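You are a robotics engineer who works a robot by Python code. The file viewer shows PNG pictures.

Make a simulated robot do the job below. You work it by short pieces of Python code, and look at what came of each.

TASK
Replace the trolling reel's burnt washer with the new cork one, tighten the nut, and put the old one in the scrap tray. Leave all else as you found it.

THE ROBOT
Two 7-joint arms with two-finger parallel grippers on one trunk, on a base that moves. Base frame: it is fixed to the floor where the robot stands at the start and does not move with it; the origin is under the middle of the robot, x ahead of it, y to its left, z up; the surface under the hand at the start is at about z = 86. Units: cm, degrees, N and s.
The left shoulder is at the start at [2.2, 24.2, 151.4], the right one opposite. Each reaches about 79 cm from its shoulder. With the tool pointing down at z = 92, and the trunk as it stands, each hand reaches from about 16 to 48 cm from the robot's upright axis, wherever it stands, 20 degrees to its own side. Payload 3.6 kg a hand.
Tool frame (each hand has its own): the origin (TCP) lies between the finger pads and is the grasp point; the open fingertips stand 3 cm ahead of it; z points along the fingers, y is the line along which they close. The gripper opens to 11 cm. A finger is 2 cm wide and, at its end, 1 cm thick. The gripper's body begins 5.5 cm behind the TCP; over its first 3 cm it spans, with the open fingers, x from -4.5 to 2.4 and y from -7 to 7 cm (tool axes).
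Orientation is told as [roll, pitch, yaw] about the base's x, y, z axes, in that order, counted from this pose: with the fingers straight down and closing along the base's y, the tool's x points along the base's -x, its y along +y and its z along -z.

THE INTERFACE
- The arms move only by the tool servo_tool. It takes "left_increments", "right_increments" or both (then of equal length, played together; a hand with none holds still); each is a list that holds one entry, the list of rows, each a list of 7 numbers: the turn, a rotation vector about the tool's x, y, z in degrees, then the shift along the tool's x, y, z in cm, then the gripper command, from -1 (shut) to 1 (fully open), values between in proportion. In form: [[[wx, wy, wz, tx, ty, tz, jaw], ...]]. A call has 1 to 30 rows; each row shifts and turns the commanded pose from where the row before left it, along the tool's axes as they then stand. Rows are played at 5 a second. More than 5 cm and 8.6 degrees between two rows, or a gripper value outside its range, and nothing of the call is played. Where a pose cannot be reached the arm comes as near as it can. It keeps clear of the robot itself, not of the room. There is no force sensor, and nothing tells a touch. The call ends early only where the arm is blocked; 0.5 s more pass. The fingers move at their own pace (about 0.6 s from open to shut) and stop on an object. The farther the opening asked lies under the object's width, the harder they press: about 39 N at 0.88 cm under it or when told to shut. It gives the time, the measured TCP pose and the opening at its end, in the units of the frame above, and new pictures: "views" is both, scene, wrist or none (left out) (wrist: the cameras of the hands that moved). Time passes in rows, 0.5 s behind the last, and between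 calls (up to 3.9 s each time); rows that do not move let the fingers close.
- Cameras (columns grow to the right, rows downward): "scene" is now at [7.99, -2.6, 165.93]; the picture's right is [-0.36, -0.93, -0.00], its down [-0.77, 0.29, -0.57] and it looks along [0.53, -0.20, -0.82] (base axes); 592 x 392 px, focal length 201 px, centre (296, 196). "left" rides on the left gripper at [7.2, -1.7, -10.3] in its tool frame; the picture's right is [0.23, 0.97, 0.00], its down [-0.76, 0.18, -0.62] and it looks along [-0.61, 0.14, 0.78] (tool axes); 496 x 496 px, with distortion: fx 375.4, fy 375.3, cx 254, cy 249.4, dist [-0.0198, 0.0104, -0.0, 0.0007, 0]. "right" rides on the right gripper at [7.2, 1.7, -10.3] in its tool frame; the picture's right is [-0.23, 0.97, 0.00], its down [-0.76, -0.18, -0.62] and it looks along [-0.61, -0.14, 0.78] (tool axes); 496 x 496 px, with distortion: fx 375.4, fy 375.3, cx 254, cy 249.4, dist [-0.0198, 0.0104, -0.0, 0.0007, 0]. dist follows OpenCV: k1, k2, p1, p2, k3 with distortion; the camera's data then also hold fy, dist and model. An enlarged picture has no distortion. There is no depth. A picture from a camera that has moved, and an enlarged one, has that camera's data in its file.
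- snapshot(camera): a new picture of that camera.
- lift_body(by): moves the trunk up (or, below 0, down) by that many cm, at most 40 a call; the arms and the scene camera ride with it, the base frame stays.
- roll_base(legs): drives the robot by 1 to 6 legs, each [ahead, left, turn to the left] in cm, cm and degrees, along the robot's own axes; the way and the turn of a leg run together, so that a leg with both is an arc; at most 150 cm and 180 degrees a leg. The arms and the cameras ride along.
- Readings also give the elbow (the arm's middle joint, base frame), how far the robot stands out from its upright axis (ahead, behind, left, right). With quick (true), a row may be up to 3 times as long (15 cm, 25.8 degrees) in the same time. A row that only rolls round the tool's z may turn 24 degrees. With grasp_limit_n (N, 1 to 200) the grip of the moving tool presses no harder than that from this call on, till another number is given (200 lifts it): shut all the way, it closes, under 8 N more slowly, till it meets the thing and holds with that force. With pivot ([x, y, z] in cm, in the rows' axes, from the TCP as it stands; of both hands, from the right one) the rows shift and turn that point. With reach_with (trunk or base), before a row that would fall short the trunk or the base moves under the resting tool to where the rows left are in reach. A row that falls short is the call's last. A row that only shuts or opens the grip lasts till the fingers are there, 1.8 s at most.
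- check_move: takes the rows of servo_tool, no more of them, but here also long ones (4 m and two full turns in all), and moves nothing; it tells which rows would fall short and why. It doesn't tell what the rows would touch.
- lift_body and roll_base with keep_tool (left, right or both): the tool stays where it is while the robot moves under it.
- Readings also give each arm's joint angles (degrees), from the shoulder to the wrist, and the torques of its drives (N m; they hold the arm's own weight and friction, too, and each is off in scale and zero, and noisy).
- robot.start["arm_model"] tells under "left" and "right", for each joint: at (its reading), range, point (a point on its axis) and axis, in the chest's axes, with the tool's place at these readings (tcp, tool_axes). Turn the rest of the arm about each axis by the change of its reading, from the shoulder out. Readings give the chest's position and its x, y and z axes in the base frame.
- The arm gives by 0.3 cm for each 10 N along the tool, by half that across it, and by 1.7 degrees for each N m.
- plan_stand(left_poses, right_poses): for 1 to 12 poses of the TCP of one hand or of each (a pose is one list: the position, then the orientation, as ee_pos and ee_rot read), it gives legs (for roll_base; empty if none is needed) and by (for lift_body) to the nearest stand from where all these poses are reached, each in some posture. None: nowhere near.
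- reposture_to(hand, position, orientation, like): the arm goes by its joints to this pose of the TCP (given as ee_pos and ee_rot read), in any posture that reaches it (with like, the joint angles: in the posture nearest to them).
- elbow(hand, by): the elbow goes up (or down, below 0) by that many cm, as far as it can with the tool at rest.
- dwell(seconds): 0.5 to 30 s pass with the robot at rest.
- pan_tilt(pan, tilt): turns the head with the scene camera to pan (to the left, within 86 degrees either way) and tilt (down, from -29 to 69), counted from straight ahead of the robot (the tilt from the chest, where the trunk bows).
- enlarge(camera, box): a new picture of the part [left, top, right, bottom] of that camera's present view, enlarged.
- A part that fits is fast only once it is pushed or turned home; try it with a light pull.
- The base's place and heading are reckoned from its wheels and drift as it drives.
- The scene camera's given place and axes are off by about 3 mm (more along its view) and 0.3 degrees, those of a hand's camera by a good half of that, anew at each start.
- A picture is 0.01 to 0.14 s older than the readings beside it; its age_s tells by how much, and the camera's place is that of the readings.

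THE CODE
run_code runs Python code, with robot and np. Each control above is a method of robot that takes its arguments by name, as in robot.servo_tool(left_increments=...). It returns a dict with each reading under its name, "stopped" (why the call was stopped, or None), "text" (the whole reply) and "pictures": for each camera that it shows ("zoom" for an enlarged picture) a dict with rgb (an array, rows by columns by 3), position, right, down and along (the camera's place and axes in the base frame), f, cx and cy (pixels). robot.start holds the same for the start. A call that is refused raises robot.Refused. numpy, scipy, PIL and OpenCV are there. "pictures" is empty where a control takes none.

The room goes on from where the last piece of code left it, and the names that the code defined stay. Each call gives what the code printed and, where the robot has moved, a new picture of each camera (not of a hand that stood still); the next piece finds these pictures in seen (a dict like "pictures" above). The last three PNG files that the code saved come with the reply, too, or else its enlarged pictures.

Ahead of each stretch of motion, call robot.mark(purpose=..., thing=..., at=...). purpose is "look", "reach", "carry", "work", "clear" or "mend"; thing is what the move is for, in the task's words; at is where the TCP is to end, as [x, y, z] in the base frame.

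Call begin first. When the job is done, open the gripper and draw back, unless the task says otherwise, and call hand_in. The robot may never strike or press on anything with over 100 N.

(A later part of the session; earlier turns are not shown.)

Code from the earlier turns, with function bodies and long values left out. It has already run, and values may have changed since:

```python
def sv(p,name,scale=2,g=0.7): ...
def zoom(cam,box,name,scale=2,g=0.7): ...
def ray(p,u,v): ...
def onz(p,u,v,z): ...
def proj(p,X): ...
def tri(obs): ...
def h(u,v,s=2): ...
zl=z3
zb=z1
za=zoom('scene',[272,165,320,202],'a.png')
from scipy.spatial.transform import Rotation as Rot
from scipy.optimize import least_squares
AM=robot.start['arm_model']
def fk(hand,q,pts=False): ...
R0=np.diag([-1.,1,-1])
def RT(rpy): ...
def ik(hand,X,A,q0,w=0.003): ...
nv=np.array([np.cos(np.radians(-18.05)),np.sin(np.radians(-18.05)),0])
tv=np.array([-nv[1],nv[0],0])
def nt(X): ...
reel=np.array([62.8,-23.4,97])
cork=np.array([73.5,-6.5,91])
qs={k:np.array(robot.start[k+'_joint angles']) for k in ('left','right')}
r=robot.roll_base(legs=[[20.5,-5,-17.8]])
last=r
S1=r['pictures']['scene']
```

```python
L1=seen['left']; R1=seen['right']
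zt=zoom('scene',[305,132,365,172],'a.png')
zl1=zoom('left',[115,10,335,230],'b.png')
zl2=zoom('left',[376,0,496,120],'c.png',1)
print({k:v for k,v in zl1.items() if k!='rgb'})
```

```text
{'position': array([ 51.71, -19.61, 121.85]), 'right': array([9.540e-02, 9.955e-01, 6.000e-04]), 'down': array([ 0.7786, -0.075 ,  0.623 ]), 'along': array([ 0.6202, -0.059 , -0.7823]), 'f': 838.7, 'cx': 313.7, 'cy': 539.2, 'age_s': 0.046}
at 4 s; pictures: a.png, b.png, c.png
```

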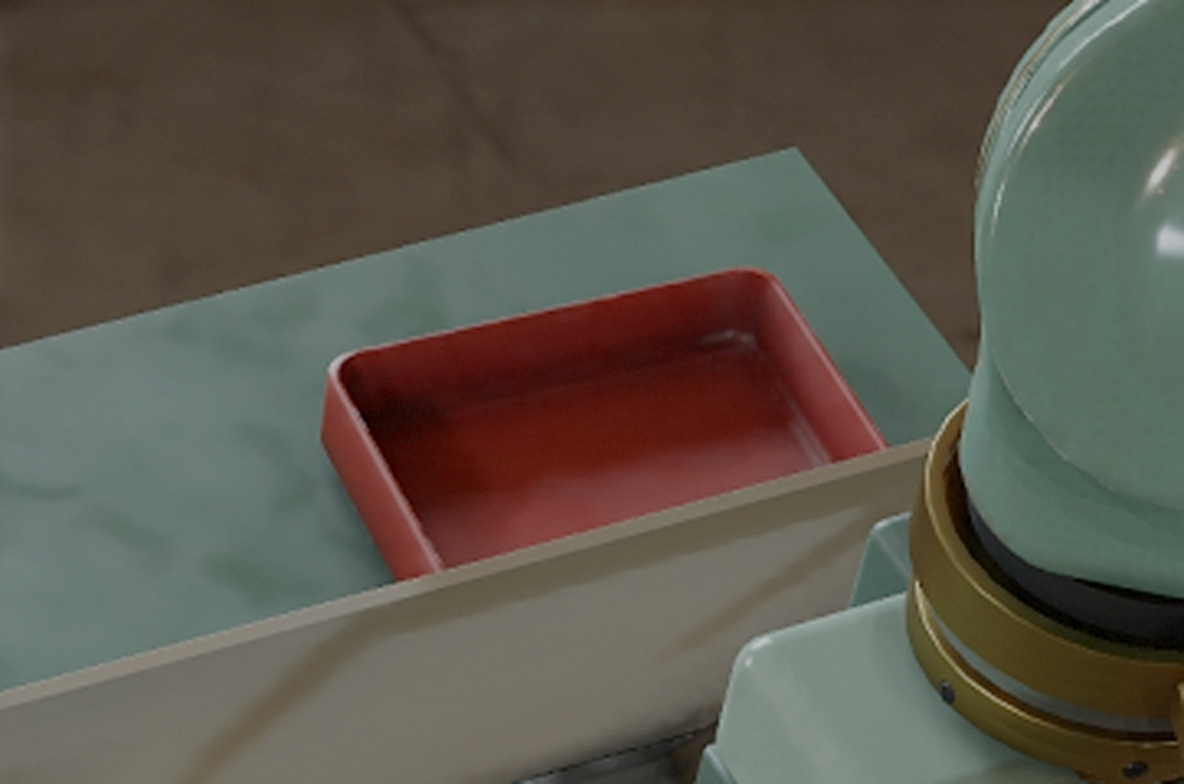

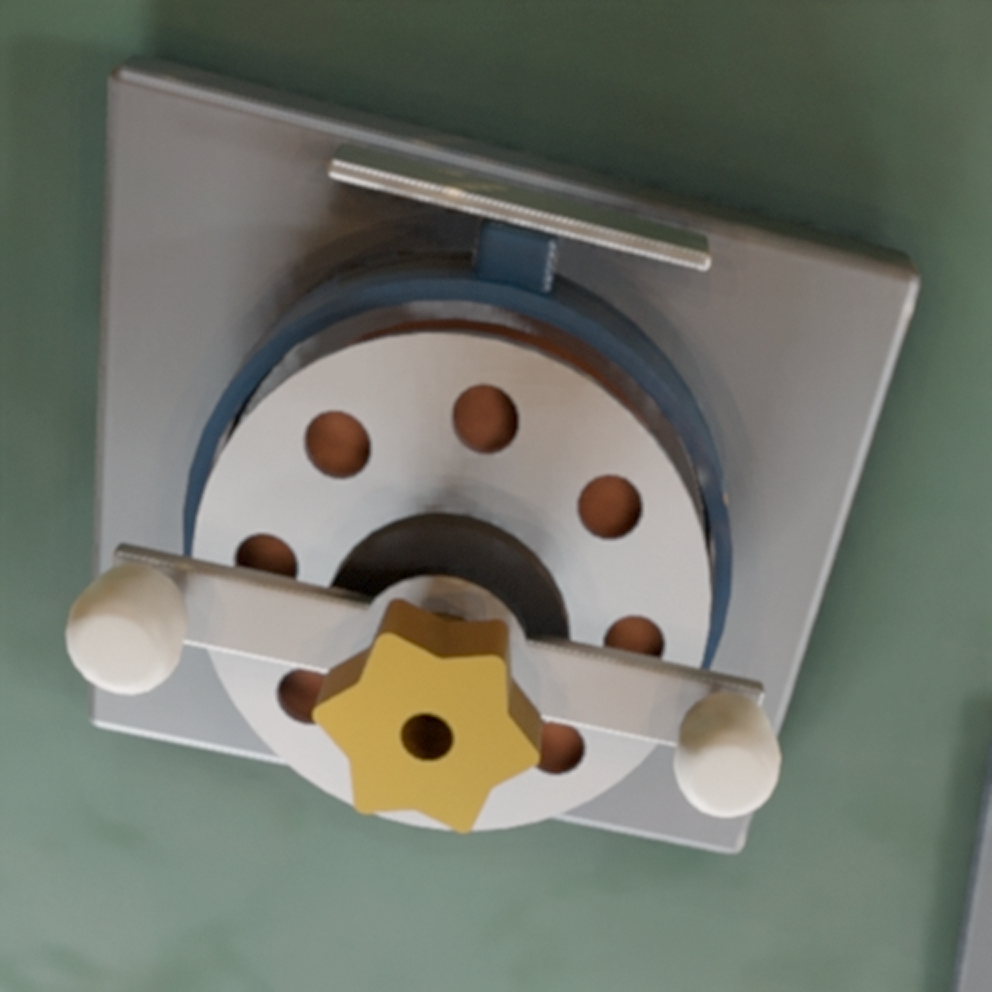

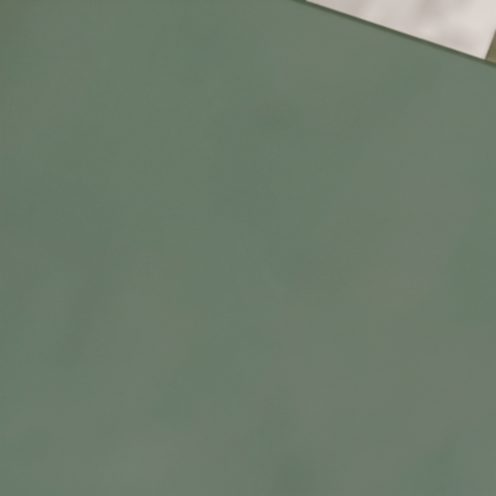

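```python
zs1=zoom('scene',[236,213,286,256],'a.png')
zl3=zoom('left',[310,150,480,290],'b.png')
for z in (88,89,90): print('tray rim',z,nt(onz(zt,*h(325,355),z)),nt(onz(zt,*h(765,262),z)))
print('tray foot',nt(onz(zt,*h(322,440),86)),'bench corner',nt(onz(zt,*h(795,148),86)))
print('nut hole',tri([(zl1,*h(427,736)),(za,*h(582,211))]))
print('hole front',tri([(zl1,*h(485,419)),(za,*h(592,484))]))
print('hole FR',tri([(zl1,*h(337,444)),(za,*h(698,443))]))
print('plate FR',tri([(zl1,*h(110,76)),(za,*h(930,690))]))
print('plate FL',tri([(zl1,*h(920,279)),(za,*h(269,722))]))
print('bar R',tri([(zl1,*h(114,555)),(za,*h(839,307))]))
print('bar L',tri([(zl1,*h(764,693)),(za,*h(330,330))]))
```

```text
tray rim 88 [103.9 -49.1  88. ] [102.8 -62.8  88. ]
tray rim 89 [103.  -48.5  89. ] [101.8 -62.   89. ]
tray rim 90 [102.  -47.9  90. ] [100.9 -61.3  90. ]
tray foot [102.6 -48.6  86. ] bench corner [108.9 -67.7  86. ]
nut hole (array([ 64.59, -24.14,  95.88]), array([0.13, 0.13]))
hole front (array([ 60.84, -22.91,  91.31]), array([0.11, 0.11]))
hole FR (array([ 60.96, -25.52,  91.47]), array([0.16, 0.16]))
plate FR (array([ 55.44, -28.98,  87.58]), array([0.16, 0.16]))
plate FL (array([ 60.25, -14.8 ,  87.07]), array([0.03, 0.03]))
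bar R (array([ 61.6 , -29.08,  94.03]), array([0.21, 0.21]))
bar L (array([ 65.59, -18.41,  93.2 ]), array([0.02, 0.02]))
at 4 s; pictures: a.png, b.png
```

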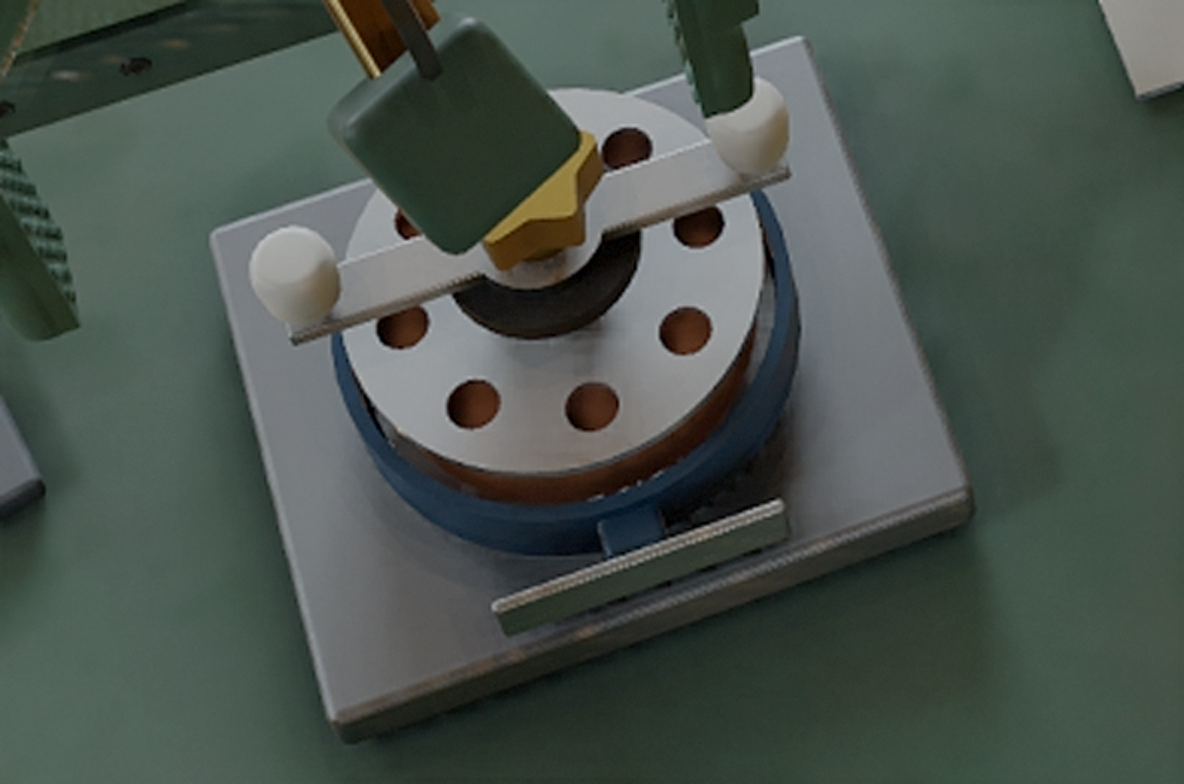

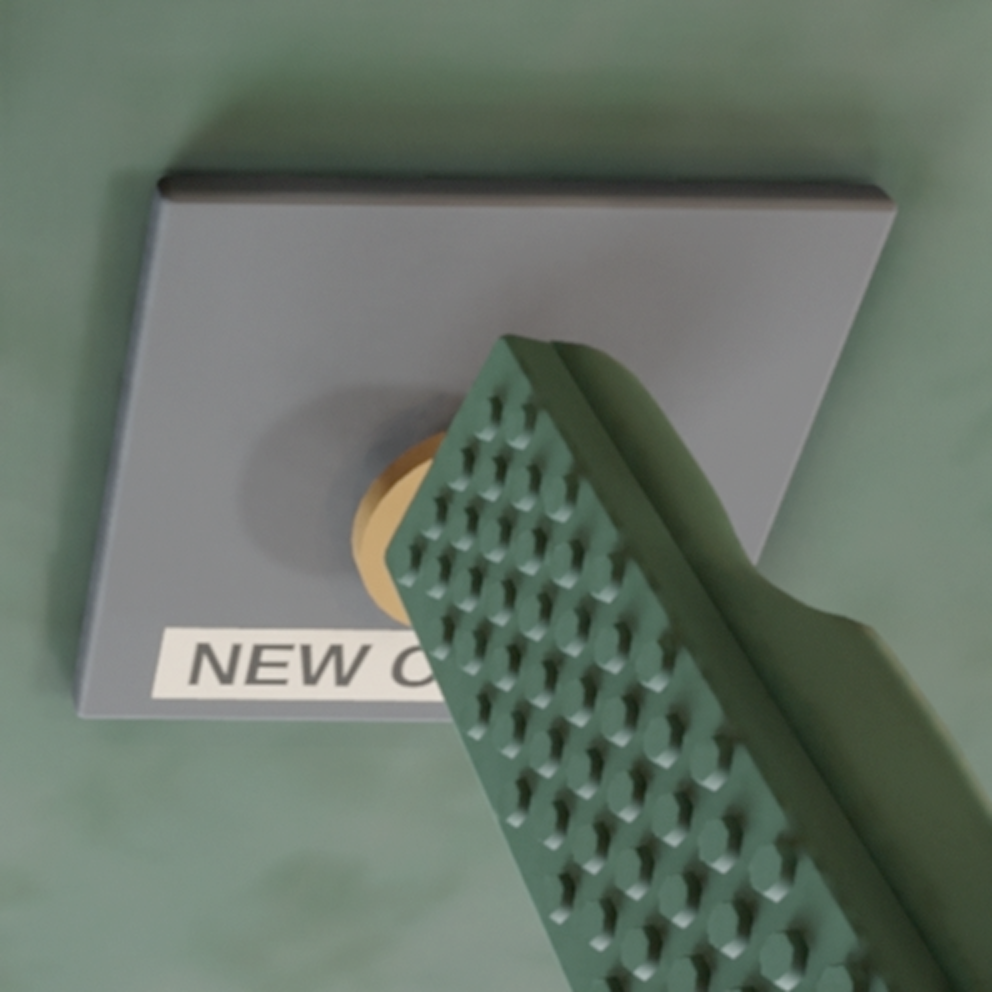

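```python
def pose(hand,r=None):
    r=r or last
    return np.array(r[hand+'_ee_pos'],float),RT(r[hand+'_ee_rot'])
def jaw(g): return float(np.clip(g/5.5-1,-1,1))
def mkrows(X,A,way,vmax=3.0,wmax=8.4,ease=True):
    """way: list of (pos, yaw_total or None, jaw); straight legs, tool down; yaw unwrapped relative turn"""
    rows=[]
    for (P,dyaw,j,*opt) in way:
        P=np.array(P,float); v=opt[0] if opt else vmax
        B=RT([0,0,yawof(A)+dyaw])
        tilt=Rot.from_matrix(A.T@RT([0,0,yawof(A)])).as_rotvec()
        n=max(1,int(np.ceil(max(np.linalg.norm(P-X)/v,abs(dyaw)/wmax))))
        X0=X.copy();A0=A.copy()
        for i in range(1,n+1):
            s=i/n
            Xi=X0+(P-X0)*s
            Ai=Rot.from_euler('z',dyaw*s,degrees=True).as_matrix()@A0@Rot.from_rotvec(tilt*s).as_matrix()
            w=np.degrees(Rot.from_matrix(A.T@Ai).as_rotvec()); t=A.T@(Xi-X)
            rows.append([float(x) for x in (*w,*t,j)]); X,A=Xi,Ai
    return rows,X,A
def yawof(A): return np.degrees(np.arctan2(-A[0,1],A[1,1]))
def brief(r,hands=('left','right')):
    print('t',r['clock'],'stopped',r['stopped'],'chest',r['chest position'],'base',r['robot x, y, heading'])
    for k in hands: print(k,r[k+'_ee_pos'],r[k+'_ee_rot'],'gap',r[k+'_finger_gap'],'\n  q',r[k+'_joint angles'],'\n  tau',r[k+'_joint torques'],'elbow',r[k+'_elbow'])
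X,A=pose('left')
rows,X2,A2=mkrows(X,A,[([64.2,-24,106],-90,jaw(5.5))])
print(len(rows),rows[0])
print(robot.check_move(left_increments=[rows])['text'])
import inspect
print([m for m in dir(robot) if not m.startswith('_')])
```

```text
11 [-0.022706311430883523, 0.00455538322546801, 8.181787556678499, -0.5518850313119921, -0.15994449231934343, 0.5129538608159667, 0.0]
every row is in reach
['Refused', 'start']
at 4 s; pictures: scene
```

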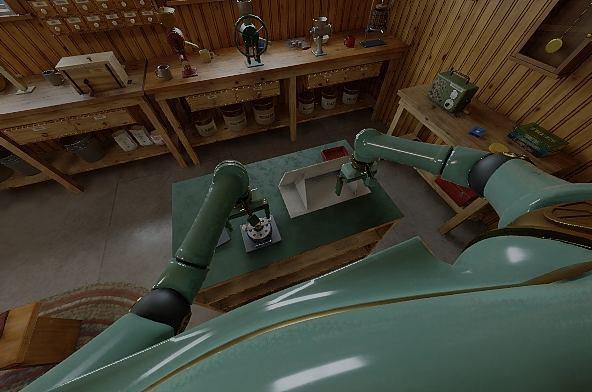

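```python
V={}
def zat(cam,P,half,name=None,scale=2,base=None,g=0.7):
    p=base or robot.snapshot(camera=cam)['pictures'][cam]
    u,v=proj(p,P); H,W=p['rgb'].shape[:2]
    hw=half*W/H
    u=np.clip(u,hw,W-hw); v=np.clip(v,half,H-half)
    z=robot.enlarge(camera=cam,box=[int(round(u-hw)),int(round(v-half)),int(round(u+hw)),int(round(v+half))])['pictures']['zoom']
    if name: sv(z,name,scale,g)
    return z
V['L1n']=zat('left',[64.3,-24,95.5],45); V['L1']=zl1; V['L1full']=L1; V['r1']=last
def go(hand,way,views='wrist',**kw):
    global last
    X,A=pose(hand)
    lim={k:kw.pop(k) for k in ('vmax','wmax') if k in kw}
    rows,_,_=mkrows(X,A,way,**lim)
    for i in range(0,len(rows),30):
        fin=i+30>=len(rows)
        last=robot.servo_tool(**{hand+'_increments':[rows[i:i+30]]},**({'views':views} if fin and views else {}),**kw)
        if last['stopped']: break
    brief(last,(hand,)); return last
robot.mark(purpose="reach",thing="the reel's nut",at=[64.2,-24,98.3])
r=go('left',[([64.2,-24,106],-90,jaw(5.5))])
V['r2']=r; V['L2full']=r['pictures']['left']
V['L2']=zat('left',[64.3,-24,94],130,'a.png'); V['L2n']=zat('left',[64.3,-24,95.5],55,'b.png')
sv(V['L1n'],'c.png')
```

```text
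t 6.6 stopped None chest [19.91, -8.35, 151.41] base [20.02, -8.19, -18.5]
left [64.13, -23.95, 105.93] [0.2, 0.3, -108.5] gap 5.52 
  q [46.7, -8.4, -55.8, 44.4, 62.9, -98.2, -16.7] 
  tau [12.93, -5.53, 1.97, 5.42, -0.07, -0.07, 0.0] elbow [49.25, 0.18, 131.61]
at 7 s; pictures: scene, left, a.png, b.png, c.png
```

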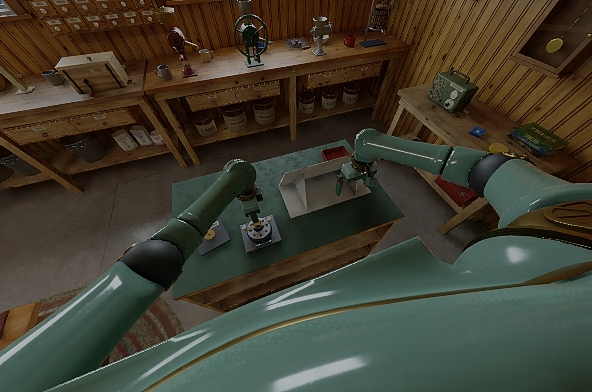

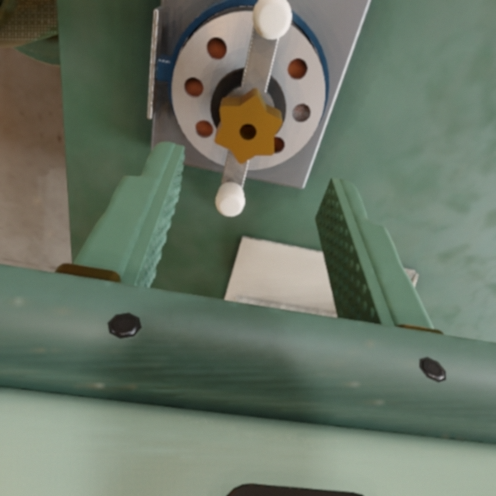

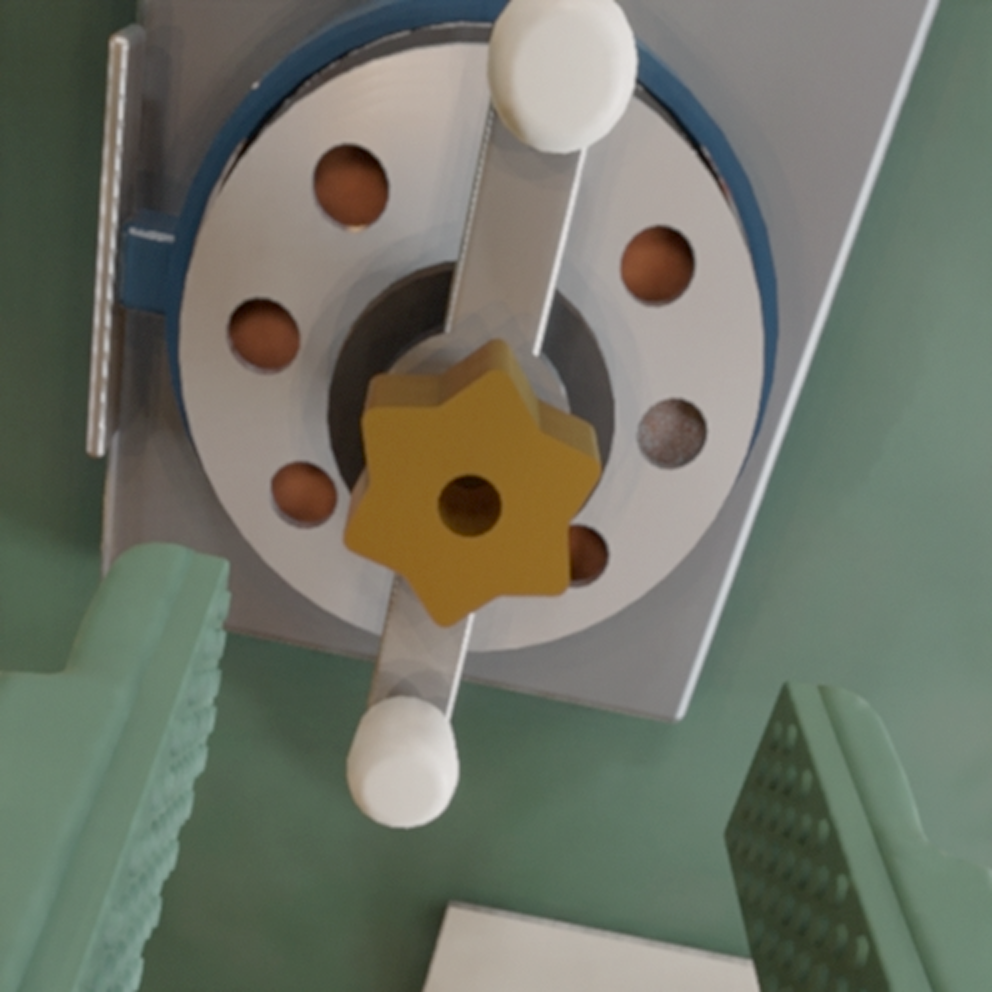

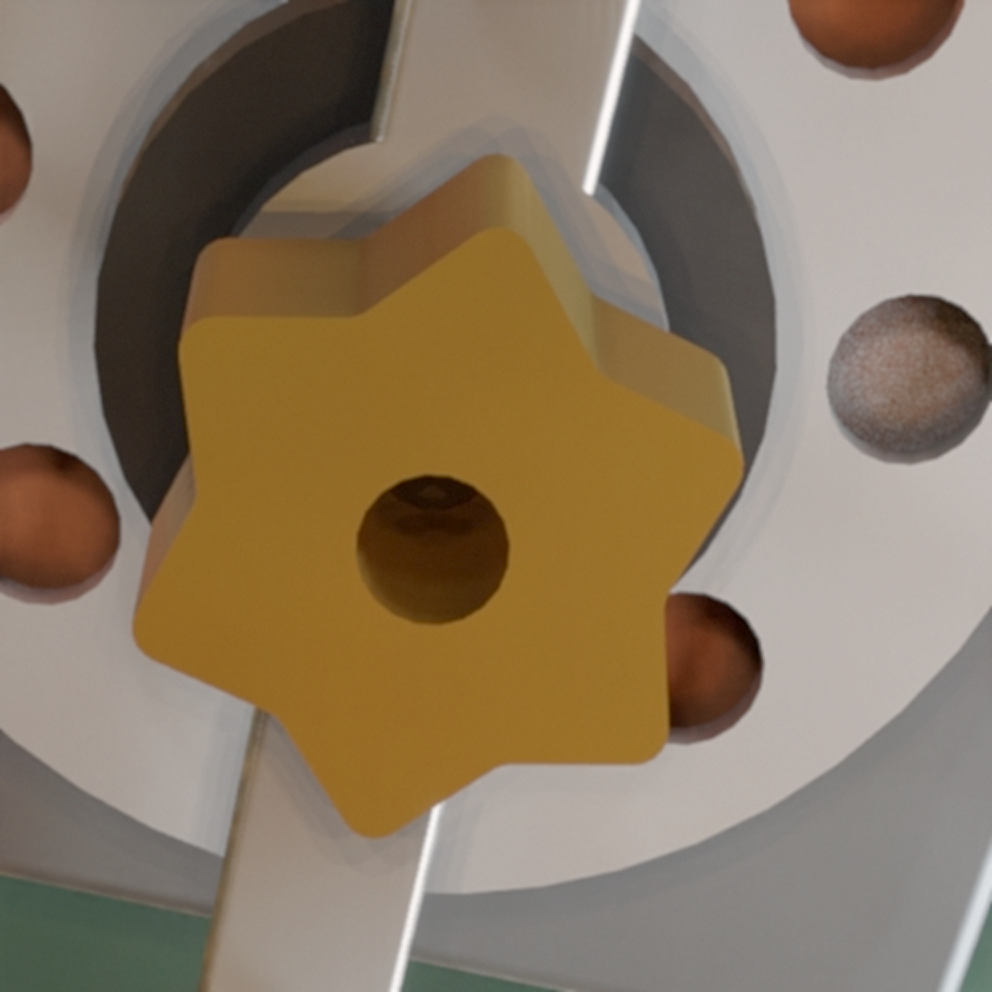

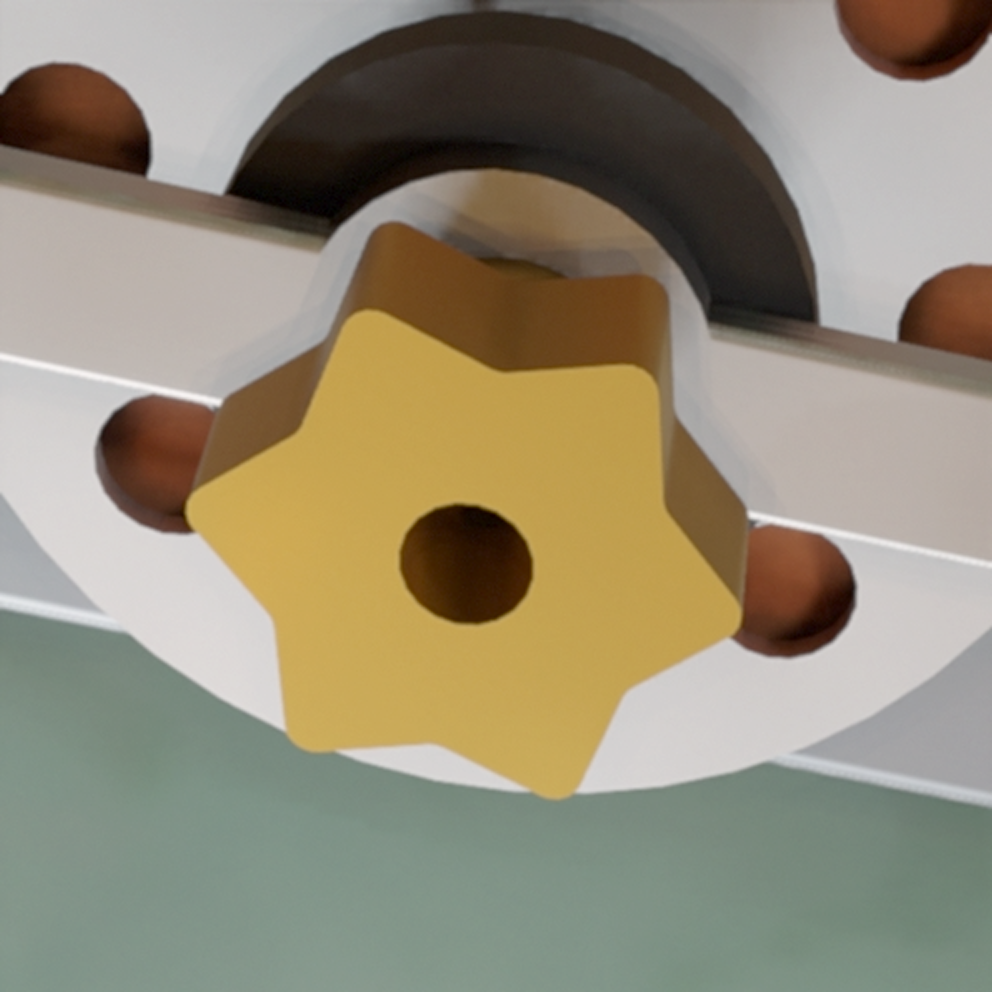

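```python
print('nut hole',tri([(V['L1n'],*h(466,564)),(V['L2n'],*h(433,549))]))
print('hole front',tri([(V['L1'],*h(485,419)),(V['L2'],*h(264,335))]))
print('hole FL',tri([(V['L1'],*h(610,507)),(V['L2'],*h(351,186))]))
print('hole FR',tri([(V['L1'],*h(337,444)),(V['L2'],*h(303,494))]))
print('plate BR',tri([(V['L1'],*h(92,724)),(V['L2'],*h(681,719))]))
V['S2c']=zat('scene',[74,-7,91],33,'a.png')
V['S2r']=zat('scene',[64,-24,94],33,'b.png')
r=robot.lift_body(by=-13,keep_tool='both'); last=r; brief(r)
```

```text
nut hole (array([ 63.97, -23.92,  96.92]), array([0.16, 0.16]))
hole front (array([ 60.65, -22.8 ,  91.61]), array([0.19, 0.19]))
hole FL (array([ 62.4 , -20.77,  91.62]), array([0.19, 0.19]))
hole FR (array([ 60.82, -25.47,  91.6 ]), array([0.18, 0.18]))
plate BR (array([ 67.89, -33.28,  86.83]), array([0.16, 0.16]))
t 9.1 stopped None chest [20.89, -8.61, 138.37] base [20.02, -8.19, -18.5]
left [64.23, -23.99, 106.0] [0.1, 0.3, -108.4] gap 5.52 
  q [50.8, -3.6, -50.1, 70.5, 84.6, -134.0, 10.3] 
  tau [12.08, -5.19, 2.46, 5.39, -0.12, 0.02, -0.05] elbow [52.27, 1.68, 119.74]
right [47.97, -57.85, 109.05] [0.0, 0.1, -18.7] gap 10.97 
  q [53.4, 63.5, -59.3, 100.2, 107.7, -107.5, 66.7] 
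  tau [10.84, 5.67, 5.56, 0.33, -0.13, 0.14, -0.08] elbow [19.41, -61.93, 129.66]
at 9 s; pictures: scene, a.png, b.png
```

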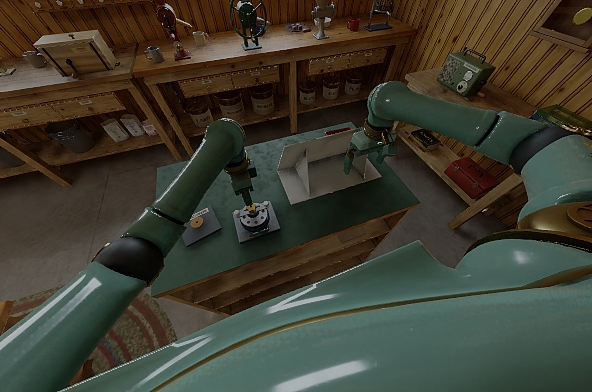

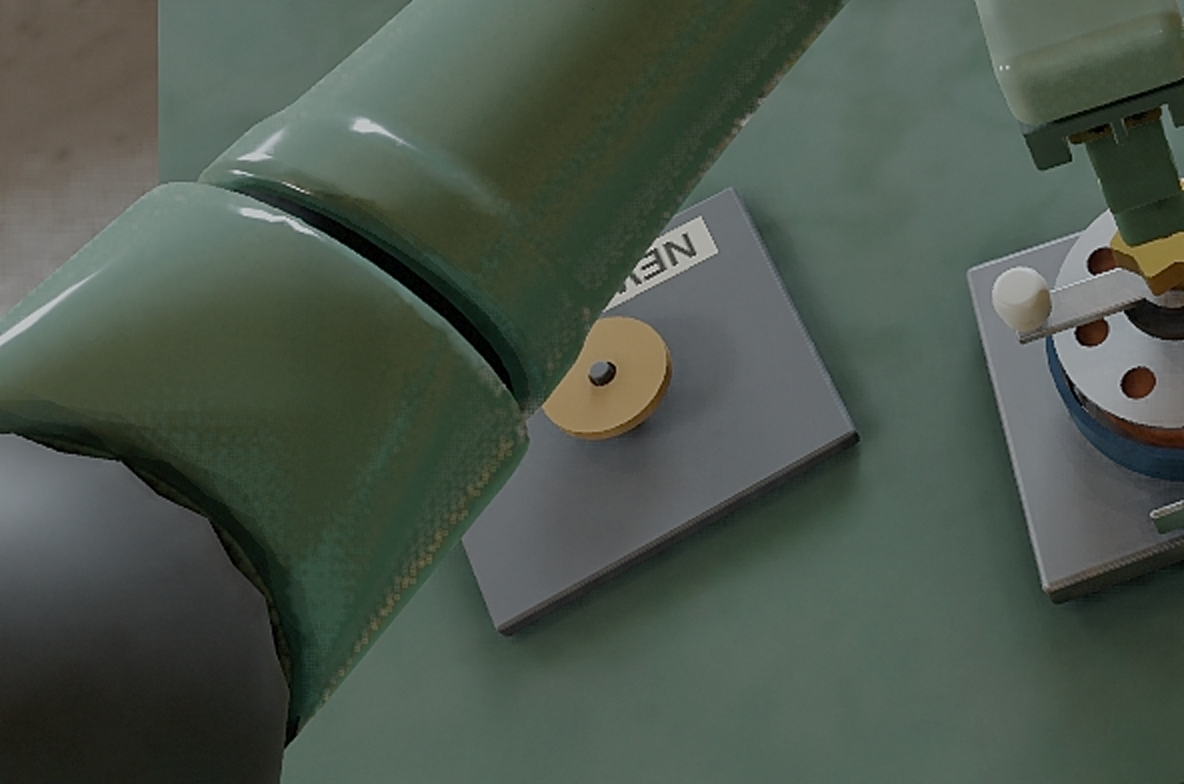

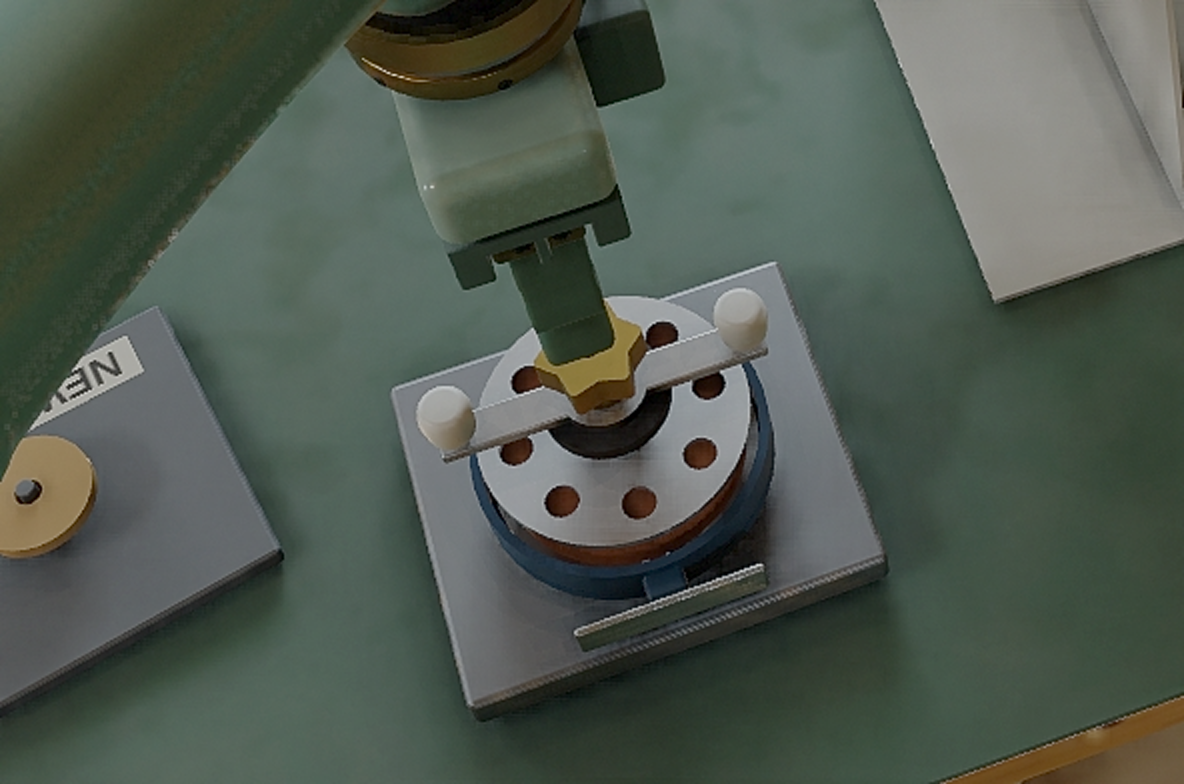

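```python
def star(p,tips,z):
    P=np.array([onz(p,*h(u,v),z) for u,v in tips]); c=P.mean(0); d=P-c
    a=np.degrees(np.arctan2(d[:,1],d[:,0])); m=np.degrees(np.angle(np.exp(6j*np.radians(a)).sum()))/6
    return c.round(2),np.linalg.norm(d,axis=1).round(2),round(m,1)
t2=[(505,228),(742,468),(661,758),(371,838),(135,636),(186,324)]
t1=[(364,311),(652,371),(741,616),(563,799),(297,747),(186,506)]
print(star(V['L2n'],t2,96.9),star(V['L1n'],t1,96.9))
V['L3n']=zat('left',[64.0,-24,96.2],55,'a.png'); V['L3']=zat('left',[64.3,-24,94],130,'b.png'); V['r3']=last
sv(zat('scene',[64,-24,94],25),'c.png')
```

```text
(array([ 63.93, -23.78,  96.9 ]), array([1.87, 1.85, 1.89, 1.86, 1.86, 1.9 ]), np.float64(11.2)) (array([ 64.06, -24.07,  96.9 ]), array([1.85, 1.88, 1.85, 1.87, 1.88, 1.87]), np.float64(11.5))
at 9 s; pictures: a.png, b.png, c.png
```

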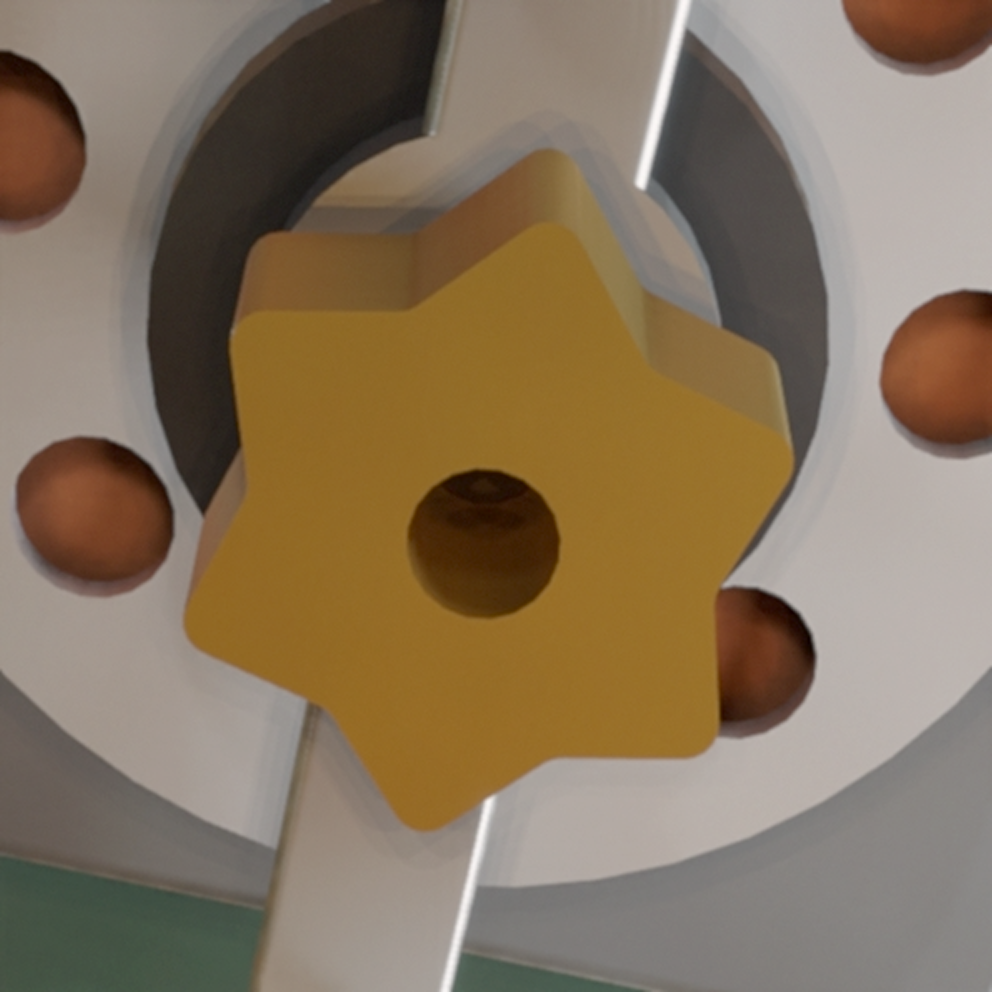

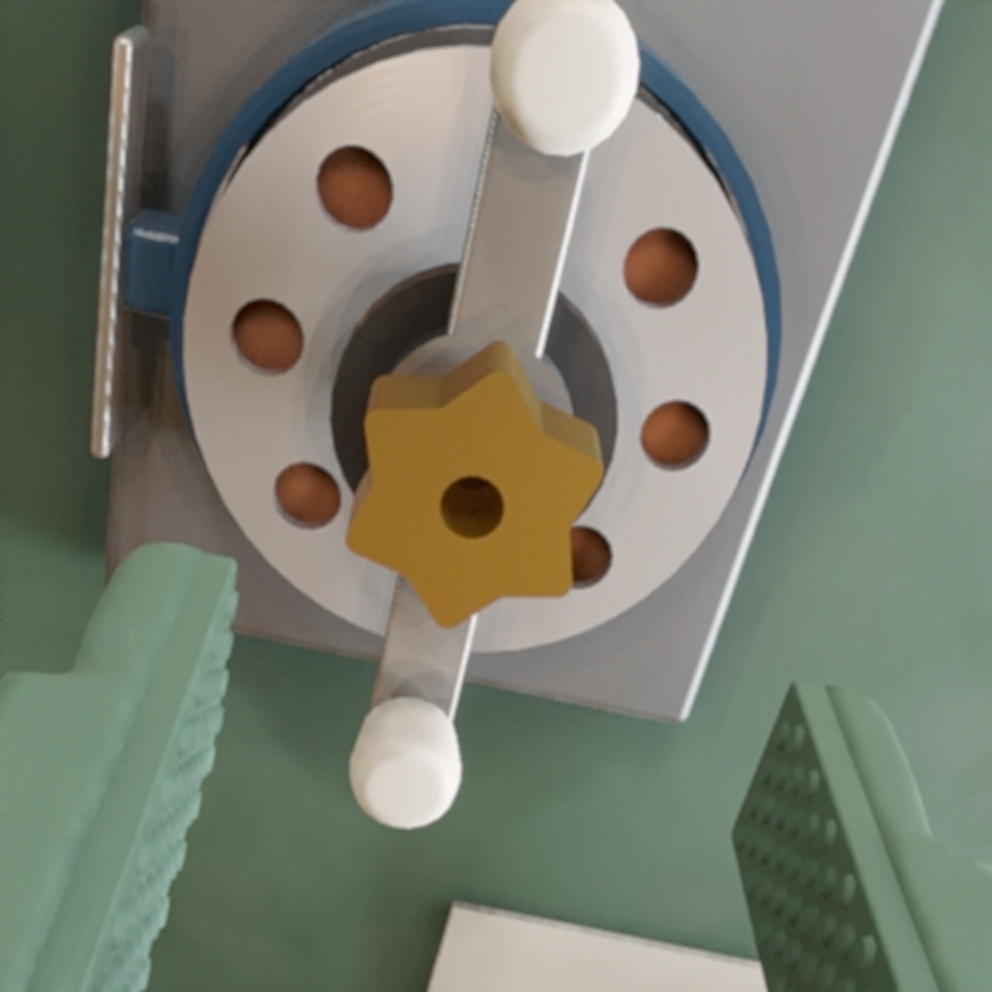

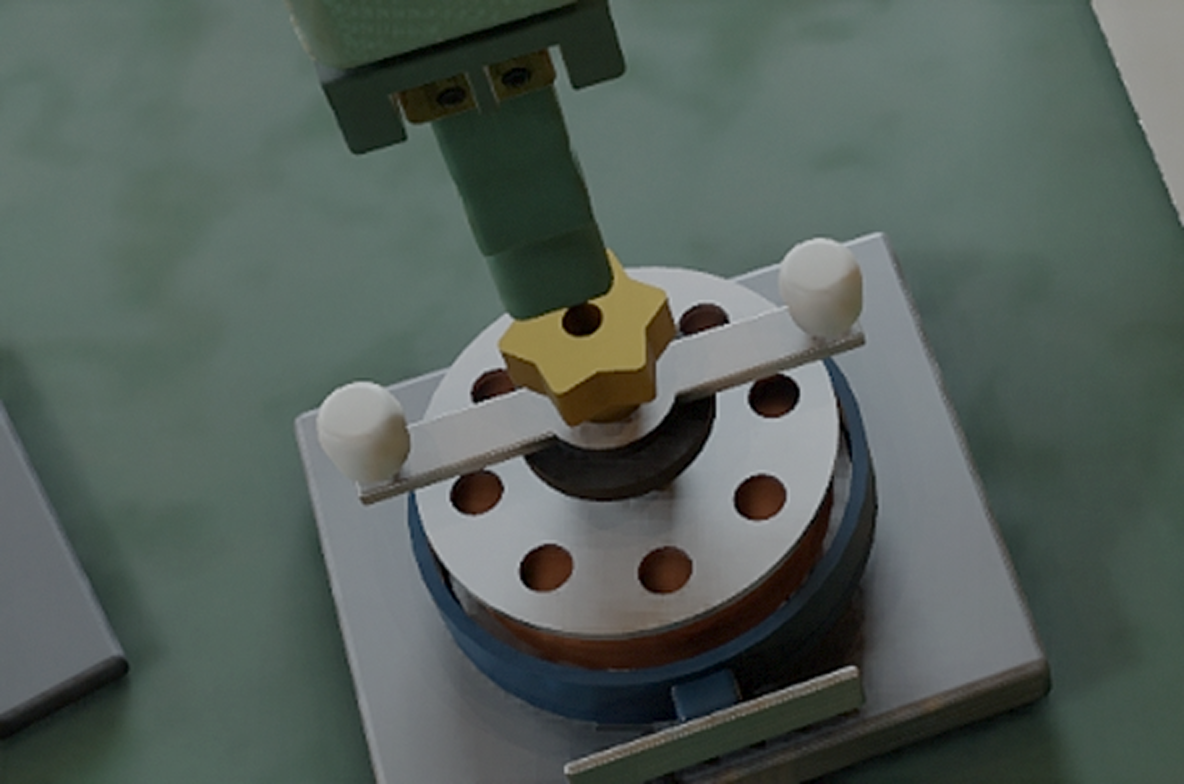

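```python
r=go('left',[([64.0,-23.92,101.2],-120.3,jaw(4.6))])
V['r4']=r; V['L4full']=r['pictures']['left']
V['L4']=zat('left',[64.0,-24,95],165,'a.png'); V['L4n']=zat('left',[64.0,-23.9,96.2],70,'b.png')
V['S4']=zat('scene',[64,-24,95],25,'c.png')
```

```text
t 12.5 stopped None chest [20.86, -8.59, 138.37] base [20.02, -8.19, -18.5]
left [63.93, -23.88, 101.12] [0.3, 0.0, 130.8] gap 4.6 
  q [51.6, -1.0, -59.4, 65.7, 80.9, -117.6, -118.2] 
  tau [12.88, -4.51, 2.93, 4.87, -0.13, -0.02, -0.02] elbow [52.62, 2.79, 119.47]
at 12 s; pictures: scene, left, a.png, b.png, c.png
```

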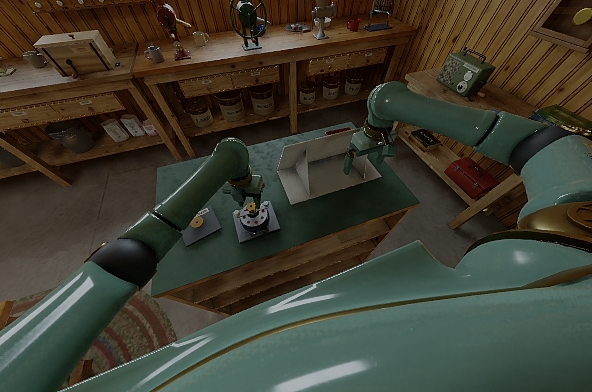

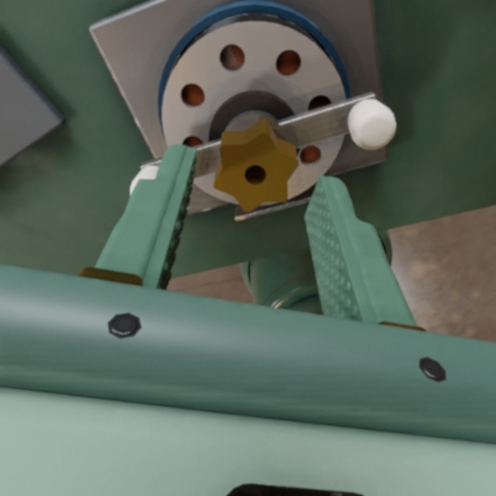

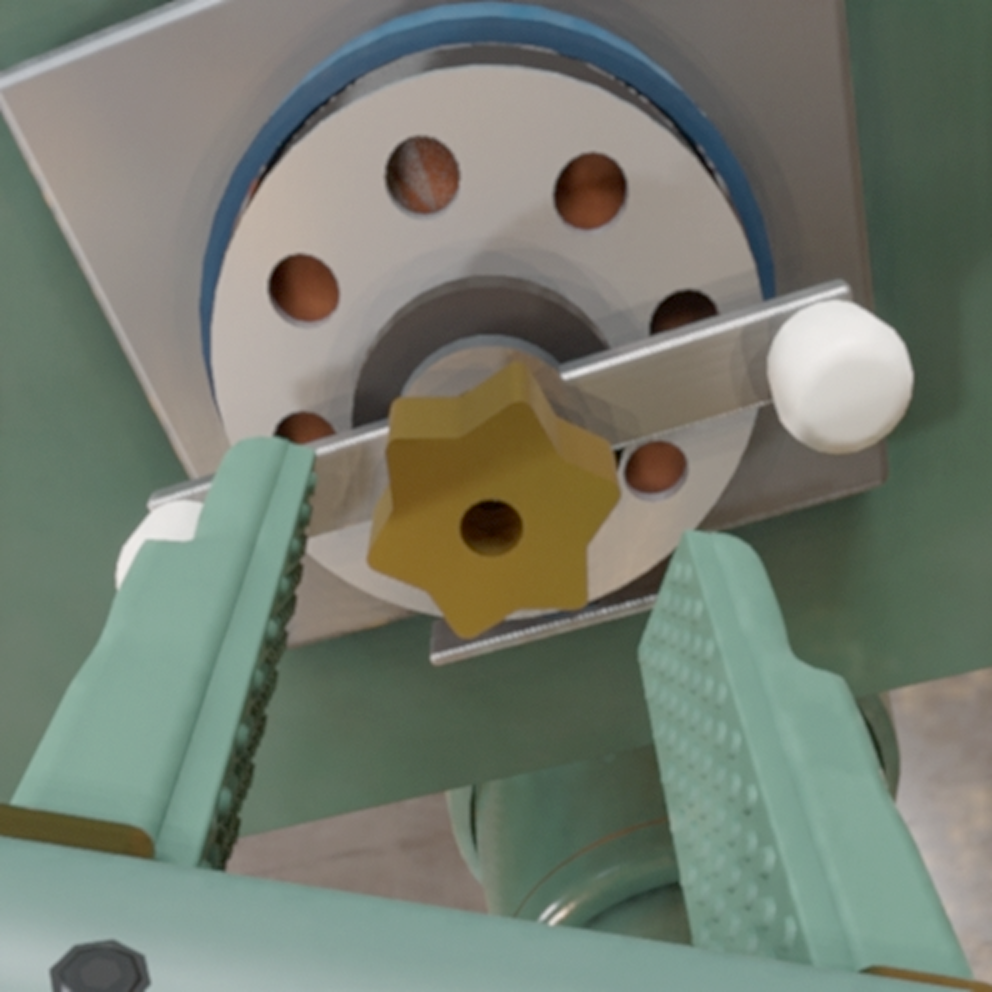

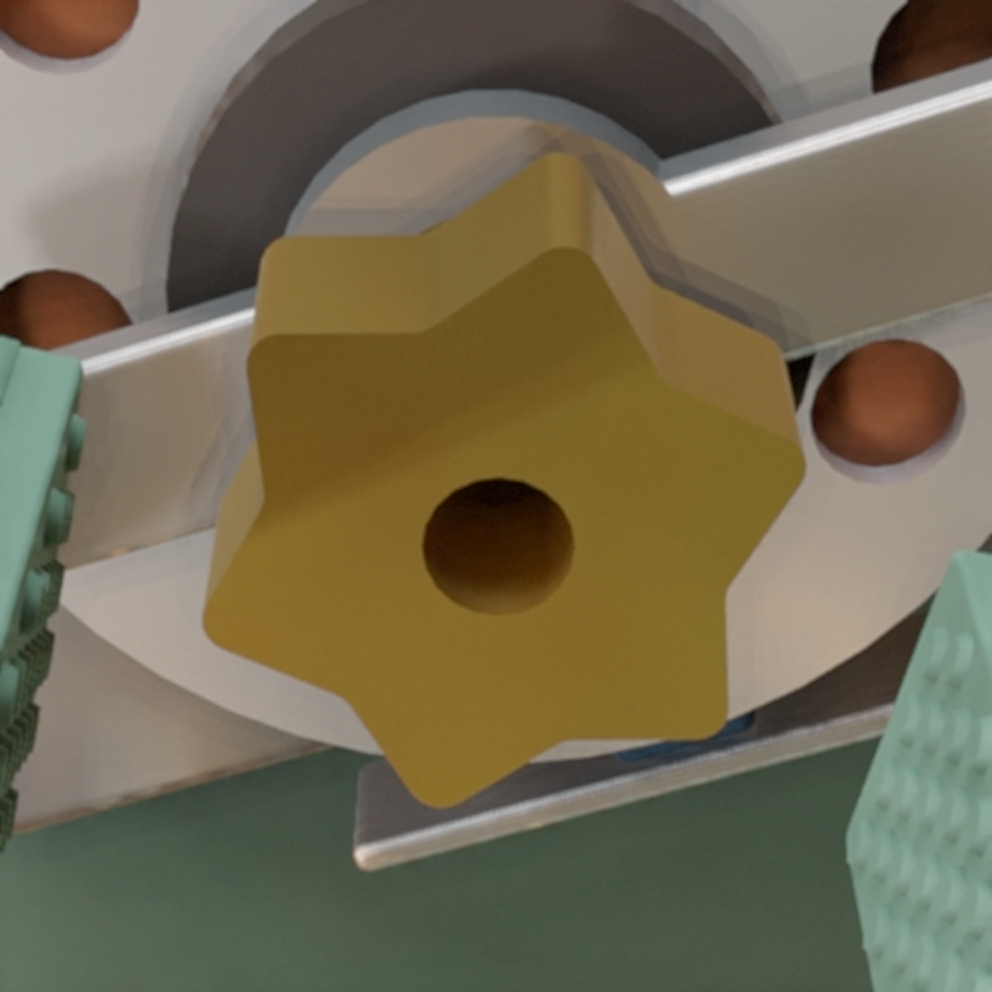

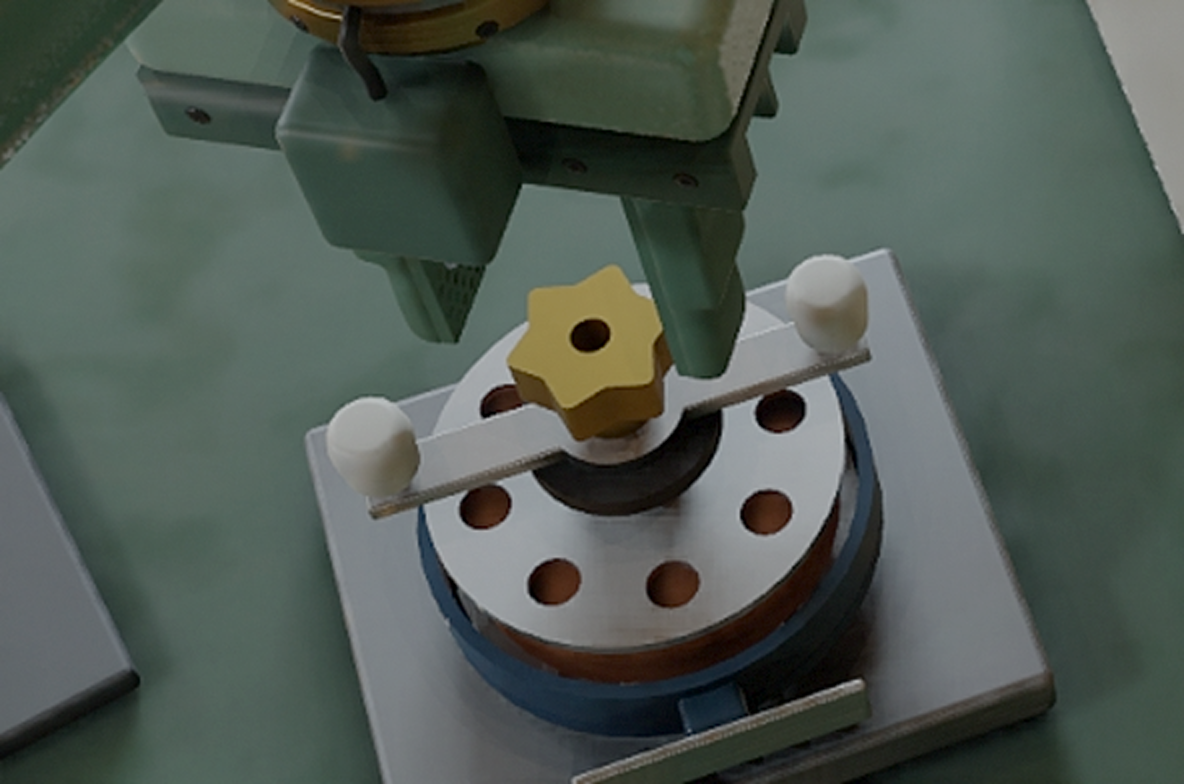

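```python
CAM={'left':(np.array([7.2,-1.7,-10.3]),),'right':(np.array([7.2,1.7,-10.3]),)}
def camM(p): return np.array([p['right'],p['down'],p['along']]).T
# nominal mount from the readings
def mount(hand,r,p):
    X,A=pose(hand,r); return A.T@(np.array(p['position'])-X), A.T@camM(p)
for k,rr in (('L1','r1'),('L2','r2'),('L3','r3'),('L4','r4')):
    t,M=mount('left',V[rr],V[k]); print(t.round(3),M[:,2].round(4),M[:,0].round(4))
MT={'left':np.mean([mount('left',V[rr],V[k])[0] for k,rr in (('L1','r1'),('L2','r2'),('L3','r3'),('L4','r4'))],0)}
MR={'left':Rot.from_matrix([mount('left',V[rr],V[k])[1] for k,rr in (('L1','r1'),('L2','r2'),('L3','r3'),('L4','r4'))]).mean().as_matrix()}
def corr(p,e,d=None):
    """camera with mount error e (camera axes: shift cm, turn deg) and optional view error d"""
    M=camM(p); U,_,Vt=np.linalg.svd(M); M=U@Vt
    e=np.array(e,float)+(0 if d is None else d)
    q=dict(p); q['position']=np.array(p['position'])+M@e[:3]
    M=M@Rot.from_rotvec(np.radians(e[3:])).as_matrix()
    q['right'],q['down'],q['along']=M.T; return q
def toolcam(hand,p):
    q=dict(p); q['position']=MT[hand]; q['right'],q['down'],q['along']=MR[hand].T; return q
holes={'L1':{0:(485,419),1:(337,444),7:(610,507)},
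 'L2':{0:(264,335),7:(351,186),1:(303,494),5:(658,265),4:(672,433)},
 'L3':{0:(267,336),7:(355,187),1:(307,494),5:(660,266),4:(675,434)},
 'L4':{4:(422,175),5:(590,191),3:(304,289),7:(655,469)}}
nuth={'L1':(466,564),'L2':(433,549),'L3':(484,543),'L4':(498,546)}
fing=[('L1full',10.99,[(1,1,(398,193)),(-1,1,(377,232))],1),('L3',5.52,[(1,1,(794,683)),(-1,1,(732,838)),(1,-1,(236,560))],2),('L4',4.6,[(1,1,(690,531)),(-1,1,(640,652)),(1,-1,(316,447))],2)]
def res(x,show=False):
    e=x[:6]; cx,cy,zs,R,a0,zn,w,dd,zt=x[6:15]; D=x[15:].reshape(4,6); out=[]
    for i,k in enumerate(('L1','L2','L3','L4')):
        p=corr(V[k],e,D[i])
        for j,uv in holes[k].items():
            a=np.radians(a0+45*j); P=[cx+R*np.cos(a),cy+R*np.sin(a),zs]
            out+=list((proj(p,P)-h(*uv))/0.7)
        p=corr(V[k+'n'],e,D[i]); out+=list((proj(p,[cx,cy,zn])-h(*nuth[k]))/1.0)
    for k,g,pts,s in fing:
        p=corr(toolcam('left',V[k]),e)
        for sx,sy,uv in pts: out+=list((proj(p,[sx*w,sy*(g/2+dd),zt])-h(*uv,s))/1.5)
    if show: print(np.round(out,1))
    out+=list(e/[.2,.2,.2,.2,.2,.2])+list((D/[.04,.04,.04,.1,.1,.1]).ravel())+[(w-1)/.1,dd/.1,(zt-3)/.05]
    return np.array(out)
x0=np.r_[np.zeros(6),64,-23.9,91.6,3.5,162,96.9,1,0,3,np.zeros(24)]
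s=least_squares(res,x0); res(s.x,True); print(s.x[:15].round(3)); print(s.x[15:].reshape(4,6).round(2))
print(np.sqrt(np.diag(np.linalg.inv(s.jac.T@s.jac)))[:15].round(3))
E={'left':s.x[:6]}; Dv=dict(zip(('L1','L2','L3','L4'),s.x[15:].reshape(4,6))); AX=s.x[6:8].copy()
```

```text
[  7.195  -1.61  -10.185] [-0.608   0.1433  0.781 ] [ 0.2271  0.9739 -0.0019]
[  7.391  -1.671 -10.207] [-0.6078  0.1423  0.7812] [2.282e-01 9.736e-01 2.000e-04]
[  7.268  -1.613 -10.285] [-0.6086  0.1419  0.7807] [2.273e-01 9.737e-01 2.000e-04]
[  7.355  -1.841 -10.24 ] [-0.6064  0.1432  0.7822] [2.308e-01 9.731e-01 7.000e-04]
[  -3.2   -2.6   15.5    3.9  -11.9  -18.3    4.1    9.3   24.5    6.3
    7.6   18.7   27.   -11.6  -24.4   -7.9  -15.4  -25.4   -9.2    6.
   25.4    6.6    7.5   19.3   27.1  -10.9  -23.8   -7.3  -15.4  -25.1
  -10.1    3.8   22.5   23.9 -149.9   79.7  194.2  -63.7 -126.5    9.7
   17.1  -16.5   -6.1    0.9   -5.5    0.4   -0.5    2.4   -0.5    1.4
   -0.8   -1.8   -0.6    2.     0.4    1.8   -2.    -0.6]
[  0.352   0.894  -1.467   1.702  -0.901  -1.471  63.922 -23.041  89.02
   3.355 168.613  97.004   1.074   0.493   3.106]
[[ 0.51  0.09  0.03  0.37  1.75 -0.  ]
 [-0.15 -0.34  0.59  0.97  1.22 -0.75]
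 [-0.18 -0.48  0.56  1.16  1.23 -0.71]
 [ 0.26  0.53 -1.34 -1.63 -3.55  1.08]]
[0.035 0.058 0.134 0.145 0.118 0.136 0.03  0.032 0.178 0.028 0.21  0.105
 0.02  0.031 0.049]
at 12 s; pictures: none, as the robot has not moved
```

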